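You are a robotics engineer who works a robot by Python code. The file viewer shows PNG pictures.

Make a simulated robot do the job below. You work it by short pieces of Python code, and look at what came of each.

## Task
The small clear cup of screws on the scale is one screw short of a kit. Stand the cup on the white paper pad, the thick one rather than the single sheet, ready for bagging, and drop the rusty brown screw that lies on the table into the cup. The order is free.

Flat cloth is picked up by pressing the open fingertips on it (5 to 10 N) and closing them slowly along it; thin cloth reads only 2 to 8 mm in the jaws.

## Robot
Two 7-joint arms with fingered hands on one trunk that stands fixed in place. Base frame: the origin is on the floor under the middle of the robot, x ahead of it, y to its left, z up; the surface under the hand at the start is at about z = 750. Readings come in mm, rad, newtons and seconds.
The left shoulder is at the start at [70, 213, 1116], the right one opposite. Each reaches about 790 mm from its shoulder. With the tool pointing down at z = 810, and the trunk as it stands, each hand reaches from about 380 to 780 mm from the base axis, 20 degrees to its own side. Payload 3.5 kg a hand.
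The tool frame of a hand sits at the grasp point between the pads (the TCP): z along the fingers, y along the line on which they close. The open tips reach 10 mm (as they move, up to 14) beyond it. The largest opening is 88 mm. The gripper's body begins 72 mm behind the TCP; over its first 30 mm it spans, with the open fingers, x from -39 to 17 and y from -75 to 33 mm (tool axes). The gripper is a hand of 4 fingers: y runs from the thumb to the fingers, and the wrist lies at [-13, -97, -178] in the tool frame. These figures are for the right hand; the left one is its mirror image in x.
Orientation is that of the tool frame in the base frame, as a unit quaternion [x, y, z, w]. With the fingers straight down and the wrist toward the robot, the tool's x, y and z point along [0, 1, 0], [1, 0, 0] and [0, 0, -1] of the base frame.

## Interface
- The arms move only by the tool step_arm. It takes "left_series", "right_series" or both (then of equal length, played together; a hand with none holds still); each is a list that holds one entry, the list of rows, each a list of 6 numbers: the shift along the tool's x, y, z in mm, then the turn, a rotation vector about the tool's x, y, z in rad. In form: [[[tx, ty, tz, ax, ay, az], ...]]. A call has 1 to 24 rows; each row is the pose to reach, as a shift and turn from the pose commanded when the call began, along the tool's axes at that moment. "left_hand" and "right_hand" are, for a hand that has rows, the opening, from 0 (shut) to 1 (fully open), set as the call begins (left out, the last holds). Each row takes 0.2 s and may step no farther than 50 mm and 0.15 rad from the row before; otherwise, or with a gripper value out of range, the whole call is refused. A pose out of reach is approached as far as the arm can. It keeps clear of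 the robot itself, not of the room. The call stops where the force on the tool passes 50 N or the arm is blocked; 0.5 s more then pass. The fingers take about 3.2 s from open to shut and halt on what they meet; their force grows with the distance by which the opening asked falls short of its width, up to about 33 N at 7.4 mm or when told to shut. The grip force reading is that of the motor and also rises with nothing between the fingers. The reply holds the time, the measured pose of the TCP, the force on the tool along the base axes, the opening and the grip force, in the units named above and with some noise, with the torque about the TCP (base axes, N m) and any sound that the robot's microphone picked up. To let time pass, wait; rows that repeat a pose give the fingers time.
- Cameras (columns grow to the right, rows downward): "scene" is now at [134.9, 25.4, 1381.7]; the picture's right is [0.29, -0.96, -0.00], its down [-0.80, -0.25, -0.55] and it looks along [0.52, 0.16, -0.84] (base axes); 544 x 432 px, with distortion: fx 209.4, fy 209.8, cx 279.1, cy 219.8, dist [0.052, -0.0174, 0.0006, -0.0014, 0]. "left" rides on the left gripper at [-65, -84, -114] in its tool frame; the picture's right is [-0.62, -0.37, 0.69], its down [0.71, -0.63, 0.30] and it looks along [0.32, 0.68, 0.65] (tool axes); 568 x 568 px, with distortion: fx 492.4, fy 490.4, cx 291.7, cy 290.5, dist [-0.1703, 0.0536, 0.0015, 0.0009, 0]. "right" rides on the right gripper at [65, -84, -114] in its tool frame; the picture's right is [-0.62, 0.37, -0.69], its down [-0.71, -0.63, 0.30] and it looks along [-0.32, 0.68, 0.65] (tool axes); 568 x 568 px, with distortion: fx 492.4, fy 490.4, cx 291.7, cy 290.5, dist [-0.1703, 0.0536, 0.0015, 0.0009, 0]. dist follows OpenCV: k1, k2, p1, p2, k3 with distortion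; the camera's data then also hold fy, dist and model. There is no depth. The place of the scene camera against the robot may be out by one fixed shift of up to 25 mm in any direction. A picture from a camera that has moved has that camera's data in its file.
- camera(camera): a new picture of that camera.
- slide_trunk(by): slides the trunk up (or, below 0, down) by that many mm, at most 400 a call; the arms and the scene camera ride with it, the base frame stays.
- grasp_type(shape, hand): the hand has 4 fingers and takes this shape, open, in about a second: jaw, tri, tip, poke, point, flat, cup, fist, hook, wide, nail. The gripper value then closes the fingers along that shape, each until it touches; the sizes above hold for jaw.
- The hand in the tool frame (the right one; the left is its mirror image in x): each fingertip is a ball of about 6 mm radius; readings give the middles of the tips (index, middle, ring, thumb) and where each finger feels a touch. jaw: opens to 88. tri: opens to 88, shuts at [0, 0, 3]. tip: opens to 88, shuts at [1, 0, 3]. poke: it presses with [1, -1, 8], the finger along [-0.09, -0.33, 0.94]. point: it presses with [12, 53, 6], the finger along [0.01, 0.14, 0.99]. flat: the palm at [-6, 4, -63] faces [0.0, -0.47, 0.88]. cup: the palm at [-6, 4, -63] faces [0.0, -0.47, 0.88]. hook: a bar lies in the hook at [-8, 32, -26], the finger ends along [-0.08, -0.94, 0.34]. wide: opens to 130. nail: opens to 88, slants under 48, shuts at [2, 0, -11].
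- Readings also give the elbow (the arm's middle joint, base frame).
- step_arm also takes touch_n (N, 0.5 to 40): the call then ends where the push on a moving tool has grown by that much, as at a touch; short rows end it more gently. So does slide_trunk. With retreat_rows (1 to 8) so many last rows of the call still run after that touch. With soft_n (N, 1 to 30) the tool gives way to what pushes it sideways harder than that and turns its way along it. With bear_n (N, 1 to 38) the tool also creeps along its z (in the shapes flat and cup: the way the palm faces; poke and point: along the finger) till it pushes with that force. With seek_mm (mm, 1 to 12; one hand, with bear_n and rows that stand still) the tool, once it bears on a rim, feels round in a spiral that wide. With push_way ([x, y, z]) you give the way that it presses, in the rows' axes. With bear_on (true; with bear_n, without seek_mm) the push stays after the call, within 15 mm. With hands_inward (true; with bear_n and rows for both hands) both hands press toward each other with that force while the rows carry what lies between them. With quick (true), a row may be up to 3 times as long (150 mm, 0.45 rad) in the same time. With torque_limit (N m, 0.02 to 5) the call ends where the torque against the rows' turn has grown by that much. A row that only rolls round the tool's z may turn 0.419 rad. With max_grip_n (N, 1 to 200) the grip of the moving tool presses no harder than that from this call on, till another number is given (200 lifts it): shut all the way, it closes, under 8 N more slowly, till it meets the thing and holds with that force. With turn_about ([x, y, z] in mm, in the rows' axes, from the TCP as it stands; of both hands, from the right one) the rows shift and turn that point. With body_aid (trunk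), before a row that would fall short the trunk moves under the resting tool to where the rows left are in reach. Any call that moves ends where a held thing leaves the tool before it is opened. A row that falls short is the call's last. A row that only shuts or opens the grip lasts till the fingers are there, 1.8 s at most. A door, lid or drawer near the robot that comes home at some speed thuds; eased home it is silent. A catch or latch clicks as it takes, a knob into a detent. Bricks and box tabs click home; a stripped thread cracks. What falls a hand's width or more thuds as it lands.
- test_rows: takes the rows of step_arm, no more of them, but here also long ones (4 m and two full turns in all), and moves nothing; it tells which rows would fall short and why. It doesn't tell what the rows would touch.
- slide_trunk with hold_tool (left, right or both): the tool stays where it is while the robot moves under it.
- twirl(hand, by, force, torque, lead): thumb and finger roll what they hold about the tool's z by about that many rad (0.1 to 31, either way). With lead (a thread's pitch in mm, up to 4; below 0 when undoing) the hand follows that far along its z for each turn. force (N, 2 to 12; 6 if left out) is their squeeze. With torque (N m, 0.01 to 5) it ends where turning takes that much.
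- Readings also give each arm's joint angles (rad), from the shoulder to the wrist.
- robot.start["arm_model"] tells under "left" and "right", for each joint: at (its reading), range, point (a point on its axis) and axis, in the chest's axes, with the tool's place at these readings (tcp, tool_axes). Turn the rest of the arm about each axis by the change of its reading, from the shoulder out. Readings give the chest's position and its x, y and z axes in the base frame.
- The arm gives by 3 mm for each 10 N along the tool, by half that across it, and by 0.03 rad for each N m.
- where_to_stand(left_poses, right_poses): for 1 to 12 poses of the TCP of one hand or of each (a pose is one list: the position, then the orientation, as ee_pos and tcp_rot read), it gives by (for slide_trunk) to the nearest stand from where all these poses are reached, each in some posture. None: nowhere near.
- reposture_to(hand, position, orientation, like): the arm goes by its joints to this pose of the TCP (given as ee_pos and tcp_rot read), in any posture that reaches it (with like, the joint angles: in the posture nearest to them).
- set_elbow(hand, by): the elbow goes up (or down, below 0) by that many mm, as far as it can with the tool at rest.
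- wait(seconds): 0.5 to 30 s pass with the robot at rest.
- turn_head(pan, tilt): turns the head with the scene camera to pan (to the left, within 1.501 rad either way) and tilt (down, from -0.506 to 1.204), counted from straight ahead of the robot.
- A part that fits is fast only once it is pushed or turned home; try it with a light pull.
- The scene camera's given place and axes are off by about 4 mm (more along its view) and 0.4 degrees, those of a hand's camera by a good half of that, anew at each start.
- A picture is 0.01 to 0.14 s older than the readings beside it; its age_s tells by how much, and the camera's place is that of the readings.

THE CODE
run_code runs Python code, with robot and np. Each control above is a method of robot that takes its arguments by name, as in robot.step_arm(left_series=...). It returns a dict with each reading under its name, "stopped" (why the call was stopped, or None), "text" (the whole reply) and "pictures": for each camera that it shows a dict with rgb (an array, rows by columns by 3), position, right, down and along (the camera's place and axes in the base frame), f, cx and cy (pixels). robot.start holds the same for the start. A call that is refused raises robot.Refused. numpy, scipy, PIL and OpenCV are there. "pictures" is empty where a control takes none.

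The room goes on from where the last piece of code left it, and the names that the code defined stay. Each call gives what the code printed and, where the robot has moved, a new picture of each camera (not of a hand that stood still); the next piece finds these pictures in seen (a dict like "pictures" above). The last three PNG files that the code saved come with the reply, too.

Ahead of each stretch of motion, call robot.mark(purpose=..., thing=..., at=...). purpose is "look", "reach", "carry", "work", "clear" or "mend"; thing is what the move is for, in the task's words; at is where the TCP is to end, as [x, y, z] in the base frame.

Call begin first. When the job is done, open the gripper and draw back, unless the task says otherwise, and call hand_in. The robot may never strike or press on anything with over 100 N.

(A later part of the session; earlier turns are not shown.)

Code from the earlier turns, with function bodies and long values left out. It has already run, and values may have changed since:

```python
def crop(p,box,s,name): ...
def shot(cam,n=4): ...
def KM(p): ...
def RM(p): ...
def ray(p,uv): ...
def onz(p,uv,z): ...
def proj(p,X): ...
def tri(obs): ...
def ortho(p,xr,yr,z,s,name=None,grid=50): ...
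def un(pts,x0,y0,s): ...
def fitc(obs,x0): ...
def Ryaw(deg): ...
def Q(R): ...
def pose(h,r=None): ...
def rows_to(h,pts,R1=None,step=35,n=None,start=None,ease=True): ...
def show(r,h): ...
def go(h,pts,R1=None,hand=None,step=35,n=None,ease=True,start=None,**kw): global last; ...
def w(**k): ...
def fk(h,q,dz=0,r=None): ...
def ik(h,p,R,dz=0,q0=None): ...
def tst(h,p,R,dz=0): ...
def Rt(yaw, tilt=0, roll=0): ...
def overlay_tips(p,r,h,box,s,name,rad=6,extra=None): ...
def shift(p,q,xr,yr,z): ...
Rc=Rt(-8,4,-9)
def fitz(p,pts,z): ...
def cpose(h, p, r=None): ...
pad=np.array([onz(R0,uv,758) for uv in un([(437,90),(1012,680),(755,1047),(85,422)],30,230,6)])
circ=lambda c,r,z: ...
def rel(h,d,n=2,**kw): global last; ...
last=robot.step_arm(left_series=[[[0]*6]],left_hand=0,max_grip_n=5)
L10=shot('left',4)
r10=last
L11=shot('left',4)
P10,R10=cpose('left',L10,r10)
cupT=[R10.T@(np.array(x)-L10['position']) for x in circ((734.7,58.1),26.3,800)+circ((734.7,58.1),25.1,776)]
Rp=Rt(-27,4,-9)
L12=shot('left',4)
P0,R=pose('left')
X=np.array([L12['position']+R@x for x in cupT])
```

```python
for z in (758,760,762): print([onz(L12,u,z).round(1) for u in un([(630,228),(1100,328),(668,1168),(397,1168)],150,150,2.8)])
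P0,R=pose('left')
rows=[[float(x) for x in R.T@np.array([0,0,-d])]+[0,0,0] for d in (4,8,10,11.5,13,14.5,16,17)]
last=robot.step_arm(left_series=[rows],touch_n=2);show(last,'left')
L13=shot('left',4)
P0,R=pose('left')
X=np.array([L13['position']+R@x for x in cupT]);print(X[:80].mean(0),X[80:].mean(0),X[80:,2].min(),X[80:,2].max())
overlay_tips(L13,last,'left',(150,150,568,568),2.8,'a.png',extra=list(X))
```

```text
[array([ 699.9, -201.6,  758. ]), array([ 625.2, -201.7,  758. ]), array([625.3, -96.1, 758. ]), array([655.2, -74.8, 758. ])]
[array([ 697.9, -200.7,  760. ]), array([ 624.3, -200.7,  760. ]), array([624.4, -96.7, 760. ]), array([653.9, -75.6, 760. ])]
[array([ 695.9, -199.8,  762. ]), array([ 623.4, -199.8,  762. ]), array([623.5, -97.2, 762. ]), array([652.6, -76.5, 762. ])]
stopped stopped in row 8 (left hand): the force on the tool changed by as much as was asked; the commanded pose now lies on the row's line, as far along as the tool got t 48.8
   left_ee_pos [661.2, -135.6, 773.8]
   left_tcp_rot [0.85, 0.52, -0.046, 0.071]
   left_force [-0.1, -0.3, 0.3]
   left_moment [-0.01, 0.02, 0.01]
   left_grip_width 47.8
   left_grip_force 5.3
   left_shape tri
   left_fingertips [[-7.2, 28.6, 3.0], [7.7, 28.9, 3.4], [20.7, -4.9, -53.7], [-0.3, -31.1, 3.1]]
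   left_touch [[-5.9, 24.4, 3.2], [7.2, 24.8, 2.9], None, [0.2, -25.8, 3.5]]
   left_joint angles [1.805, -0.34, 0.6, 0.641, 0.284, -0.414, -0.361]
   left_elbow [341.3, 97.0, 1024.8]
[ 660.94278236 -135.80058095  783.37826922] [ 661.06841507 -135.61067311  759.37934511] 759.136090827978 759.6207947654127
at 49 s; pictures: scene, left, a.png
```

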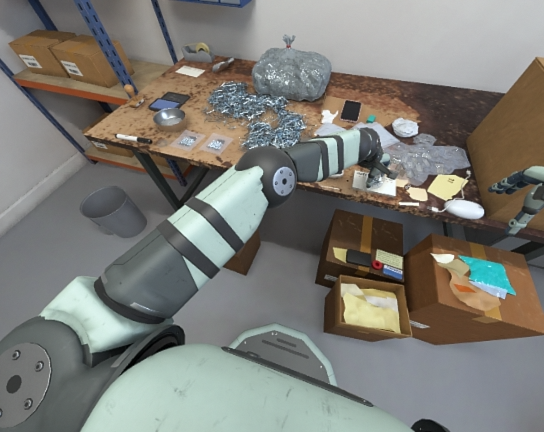

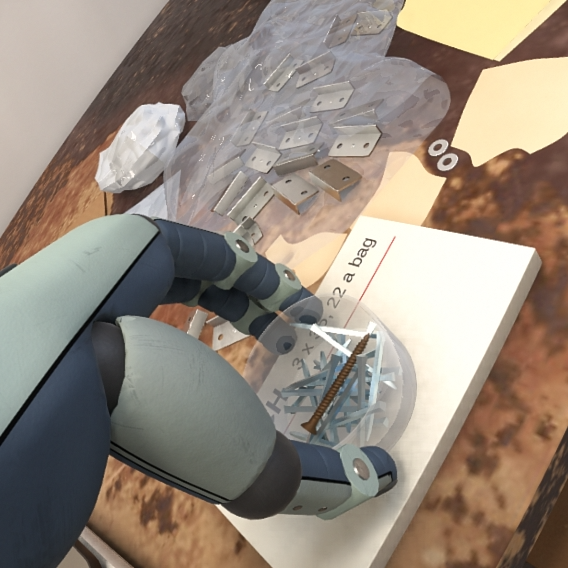

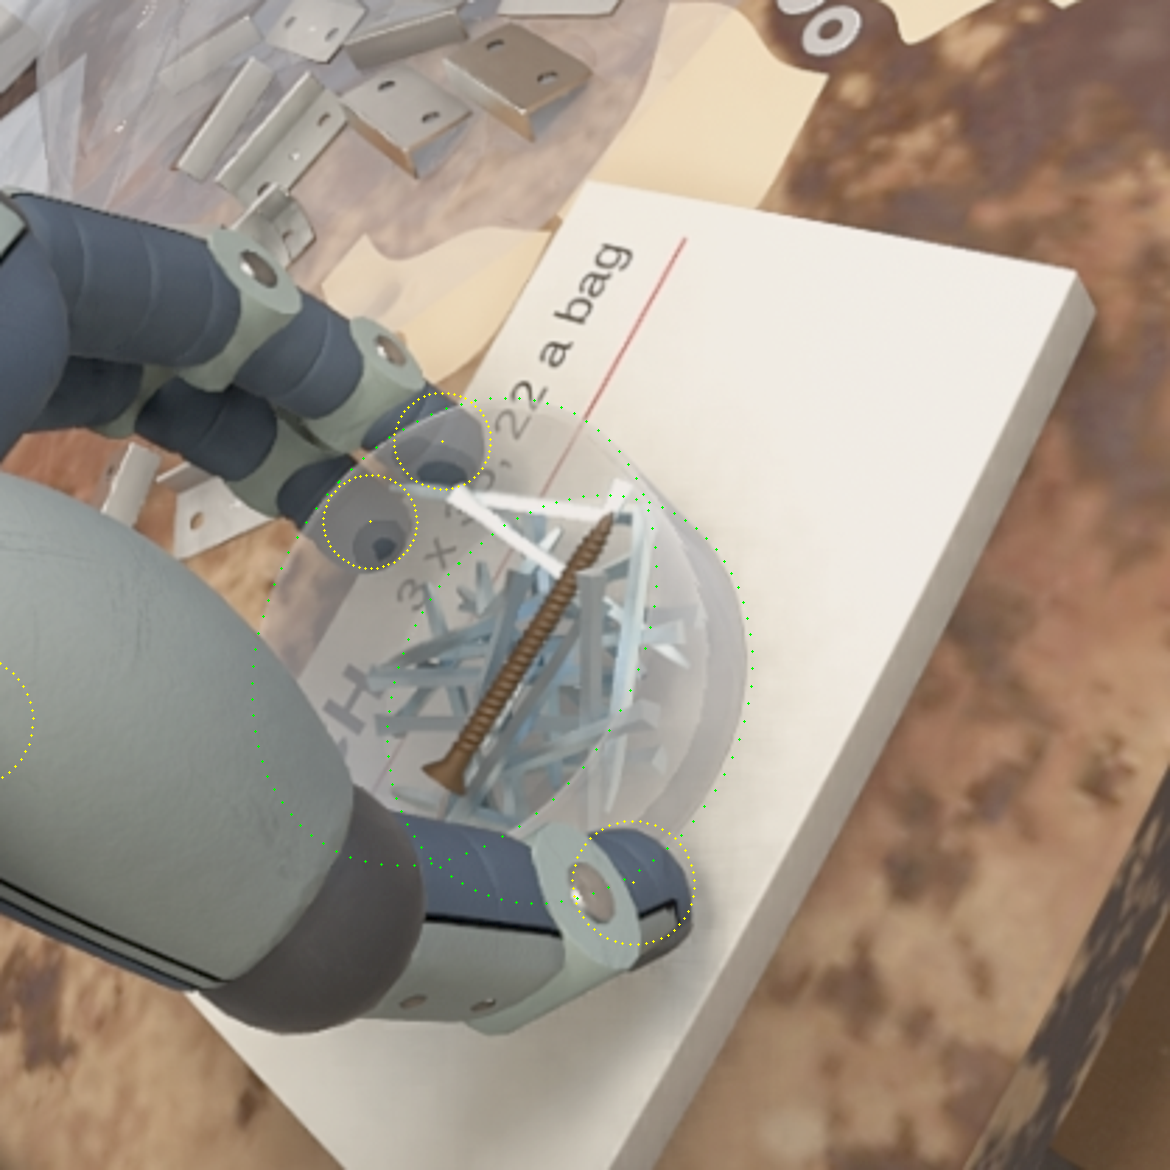

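```python
def campred(p,R):
    P0,R0_=pose('left');c=dict(L13);c['position']=np.array(p)+R@np.array([-64.2,-84,-114])
    for k in ('right','down','along'):c[k]=R@R0_.T@L13[k]
    return c
end=[615,-95,890];Re=Rt(-22,2,-6)
print(proj(campred(end,Re),[[661,-136,775],[735,58,776]]))
robot.mark(purpose='clear',thing='the small clear cup of screws',at=end)
last=robot.step_arm(left_series=[[[0]*6]],left_hand=68/88);show(last,'left')
pts=[[661,-135,830],[655,-130,860],end]
print(robot.test_rows(left_series=[rows_to('left',pts,Re,n=9)])['text'])
if last['left_grip_width']>60:
    go('left',pts,Re,n=9,hand=1)
L14=shot('left',6)
uv=proj(L14,[661,-136,772])[0].astype(int)
crop(L14,(uv[0]-110,uv[1]-110,uv[0]+110,uv[1]+110),5,'a.png');print(uv)
S2=shot('scene',6);crop(S2,(230,90,490,250),5,'b.png')
```

```text
[[431.17918914 334.72844909]
 [192.53095606 539.20592882]]
stopped None t 50.8
   left_ee_pos [663.7, -135.5, 773.3]
   left_tcp_rot [0.85, 0.52, -0.046, 0.072]
   left_force [0.7, -0.9, -0.2]
   left_mean force [0.12, 0.02, 0.38]
   left_moment [-0.04, -0.02, 0.0]
   left_grip_width 69.2
   left_grip_force 0.1
   left_shape tri
   left_fingertips [[-7.2, 38.6, 4.0], [7.6, 38.6, 3.4], [21.5, -5.7, -47.8], [0.5, -41.2, 2.5]]
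   left_joint angles [1.801, -0.342, 0.599, 0.634, 0.284, -0.415, -0.36]
   left_elbow [341.8, 98.6, 1024.2]
every row is in reach
left fingertips at the last pose, as now bent (base frame): [[647.0, -116.0, 888.0], [653.0, -102.0, 888.0], [616.0, -67.0, 934.0], [576.0, -79.0, 886.0]]
stopped None t 53.3
   left_ee_pos [612.5, -94.8, 892.2]
   left_tcp_rot [0.828, 0.557, -0.037, 0.045]
   left_force [0.7, 0.5, 0.1]
   left_moment [-0.01, 0.03, -0.01]
   left_grip_width 86.8
   left_grip_force 0.1
   left_shape tri
   left_fingertips [[-7.0, 47.7, 3.1], [8.1, 49.7, 3.0], [21.5, -5.7, -47.8], [-0.6, -49.5, 1.3]]
   left_joint angles [2.258, -0.175, 0.735, 1.15, 0.438, -0.393, -0.234]
   left_elbow [307.9, 144.0, 1151.1]
[429 333]
at 54 s; pictures: scene, left, a.png, b.png
```

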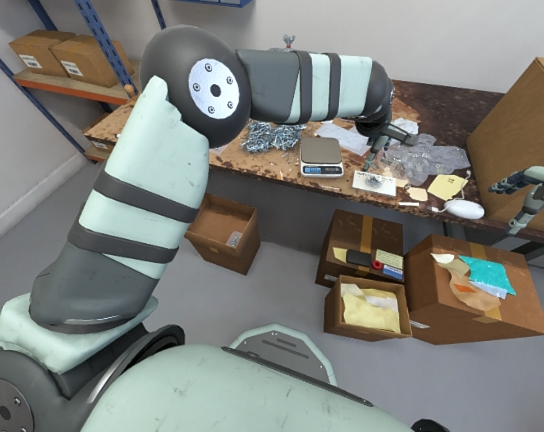

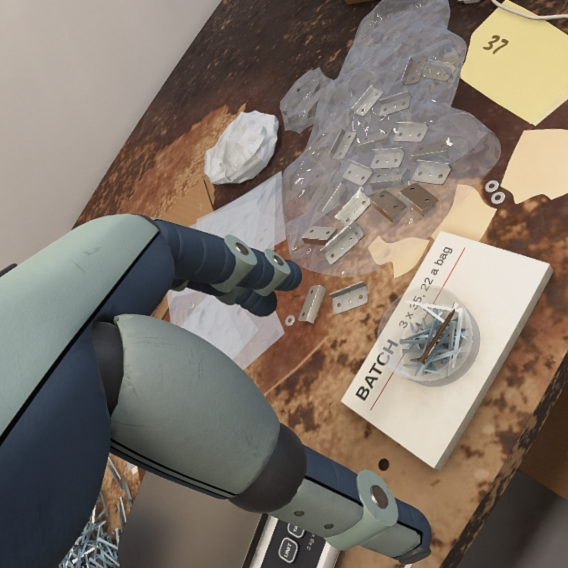

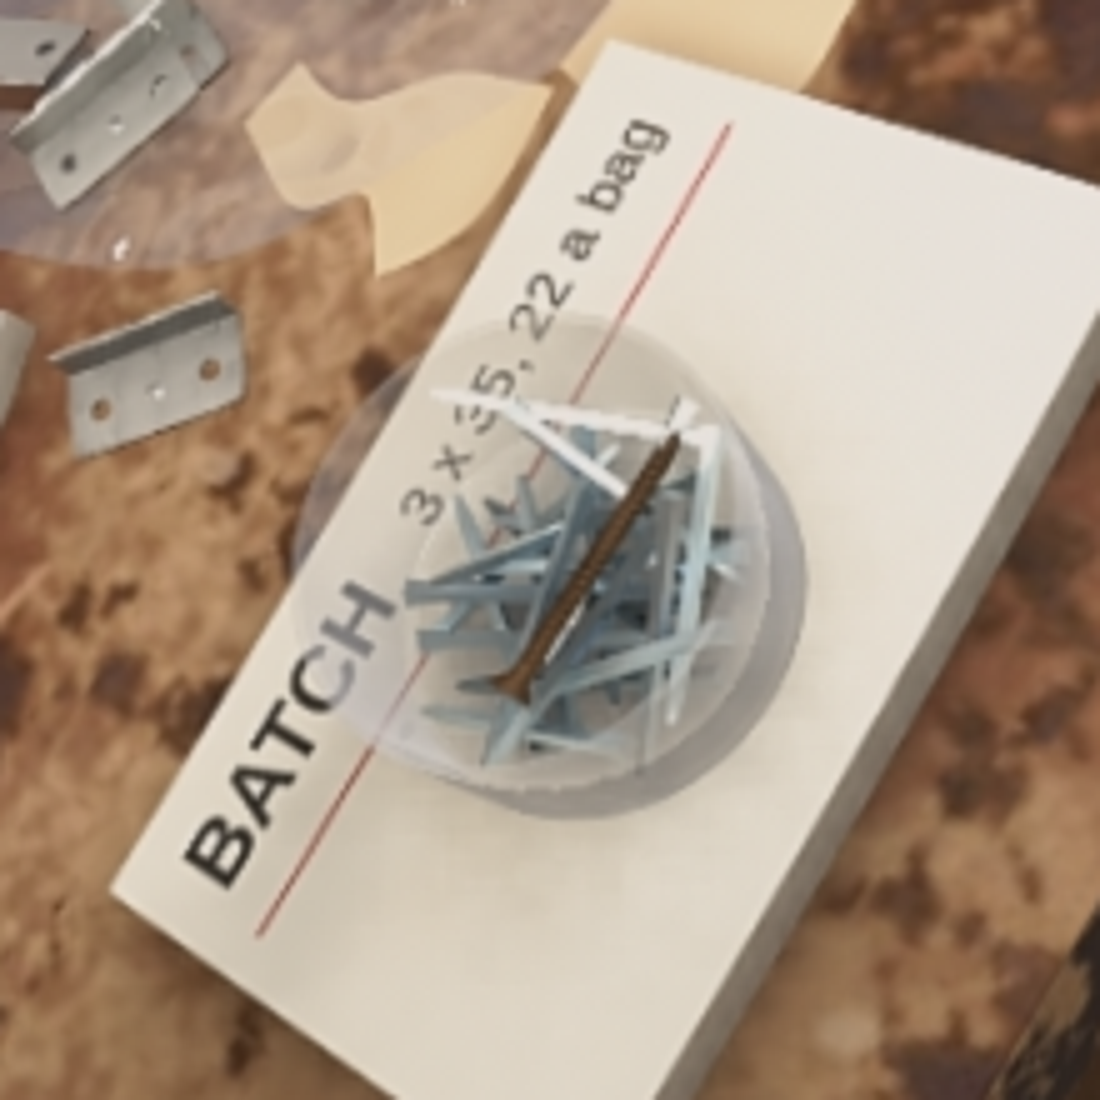

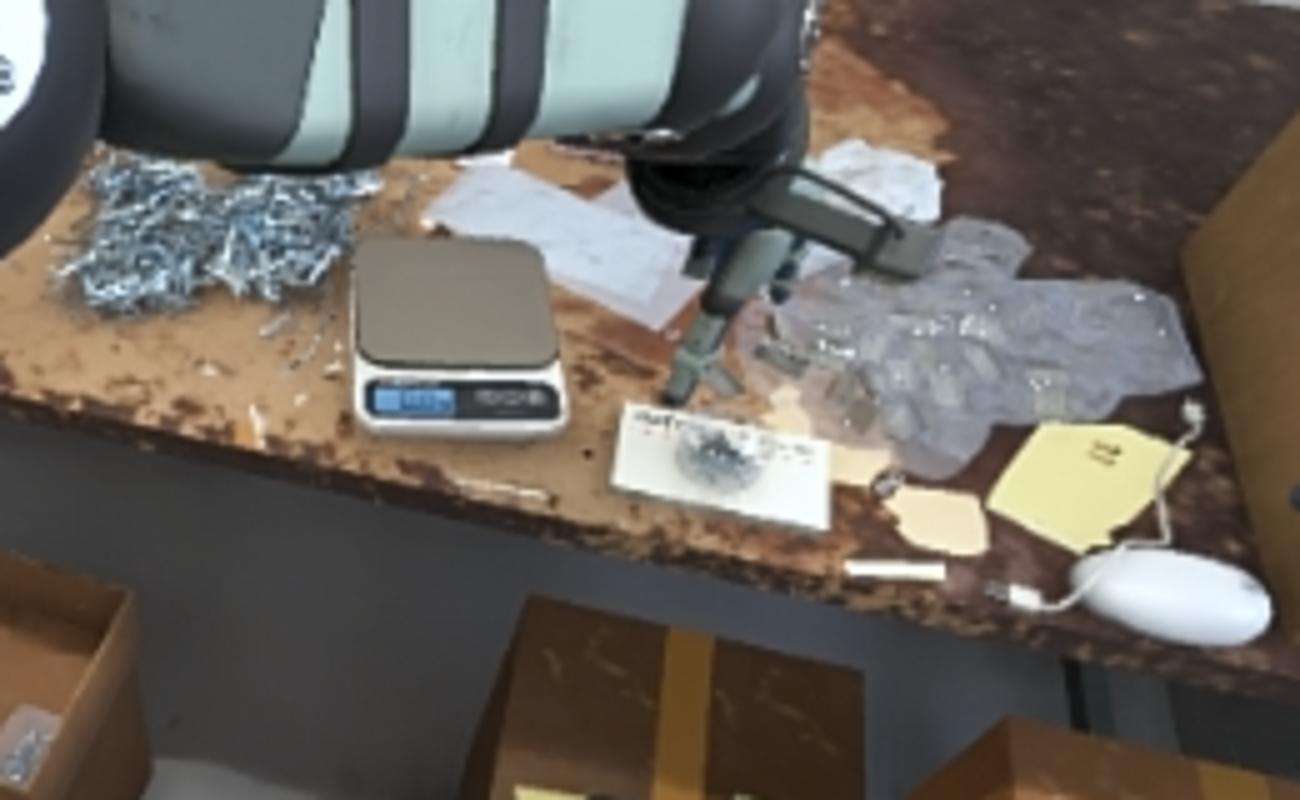

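```python
R2=shot('right',8);crop(R2,(0,0,160,160),7,'a.png')
for z in (770,774,778,782):
    a,b=[onz(L14,u,z) for u in un([(679,428),(508,693)],uv[0]-110,uv[1]-110,5)];print(a.round(1),b.round(1),np.linalg.norm(a-b).round(1),((proj(R2,[a,b])+.5)*7).round())
print(((proj(R2,circ((661,-136),26.3,783)[::10])+.5)*7).round())
```

```text
[ 656.4 -154.9  770. ] [ 658.5 -119.9  770. ] 35.1 [[574. 601.]
 [355. 331.]]
[ 654.  -154.2  774. ] [ 656.1 -119.7  774. ] 34.5 [[569. 580.]
 [351. 311.]]
[ 651.5 -153.4  778. ] [ 653.6 -119.5  778. ] 33.9 [[564. 559.]
 [347. 291.]]
[ 649.1 -152.6  782. ] [ 651.1 -119.3  782. ] 33.3 [[559. 537.]
 [343. 270.]]
[[699. 291.]
 [528. 172.]
 [348. 162.]
 [268. 280.]
 [351. 456.]
 [543. 574.]
 [716. 561.]
 [770. 437.]]
at 54 s; pictures: a.png
```

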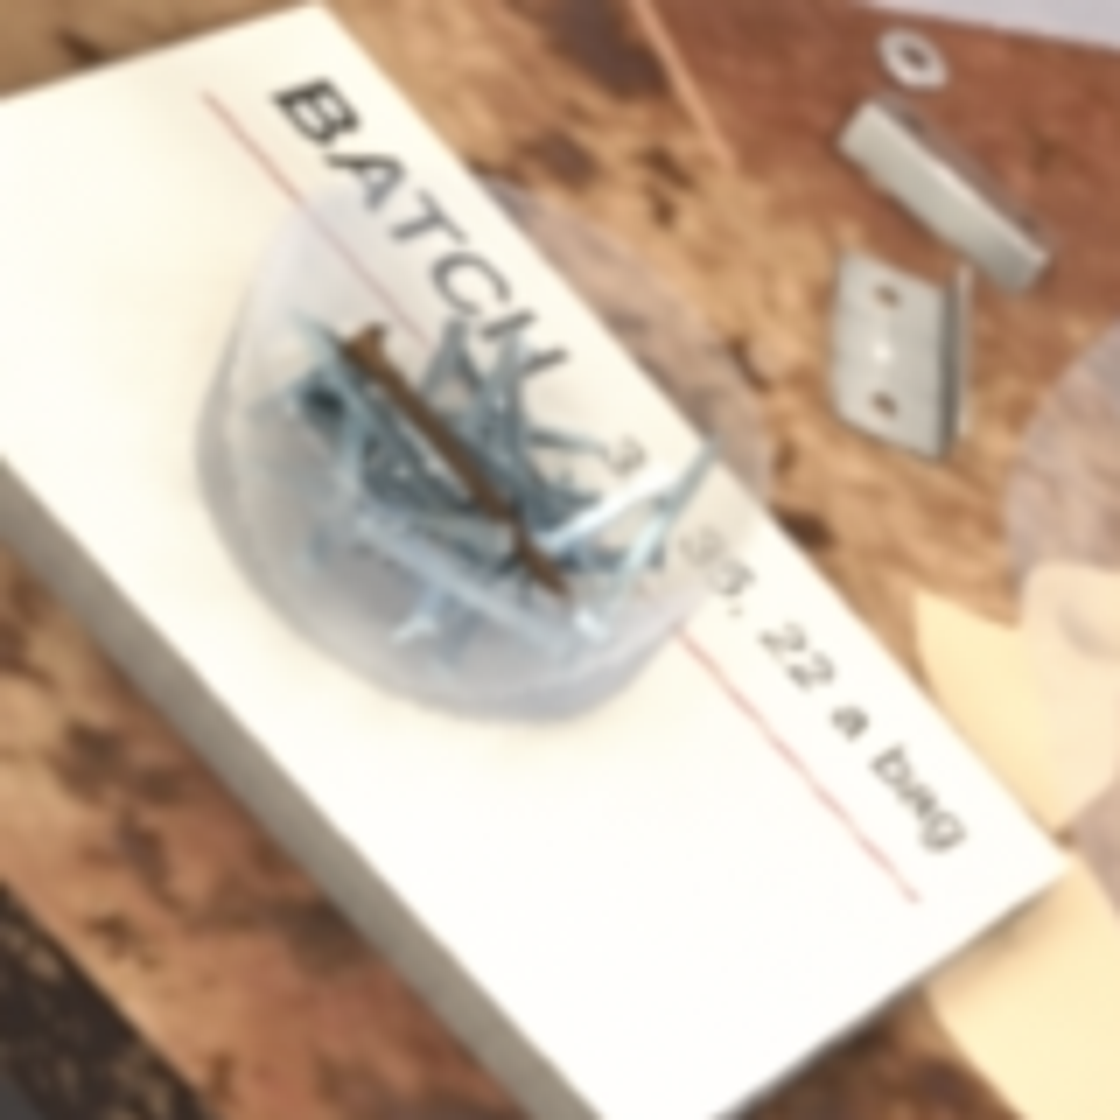

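Request:
hand_in()

```text
Handed in.
```

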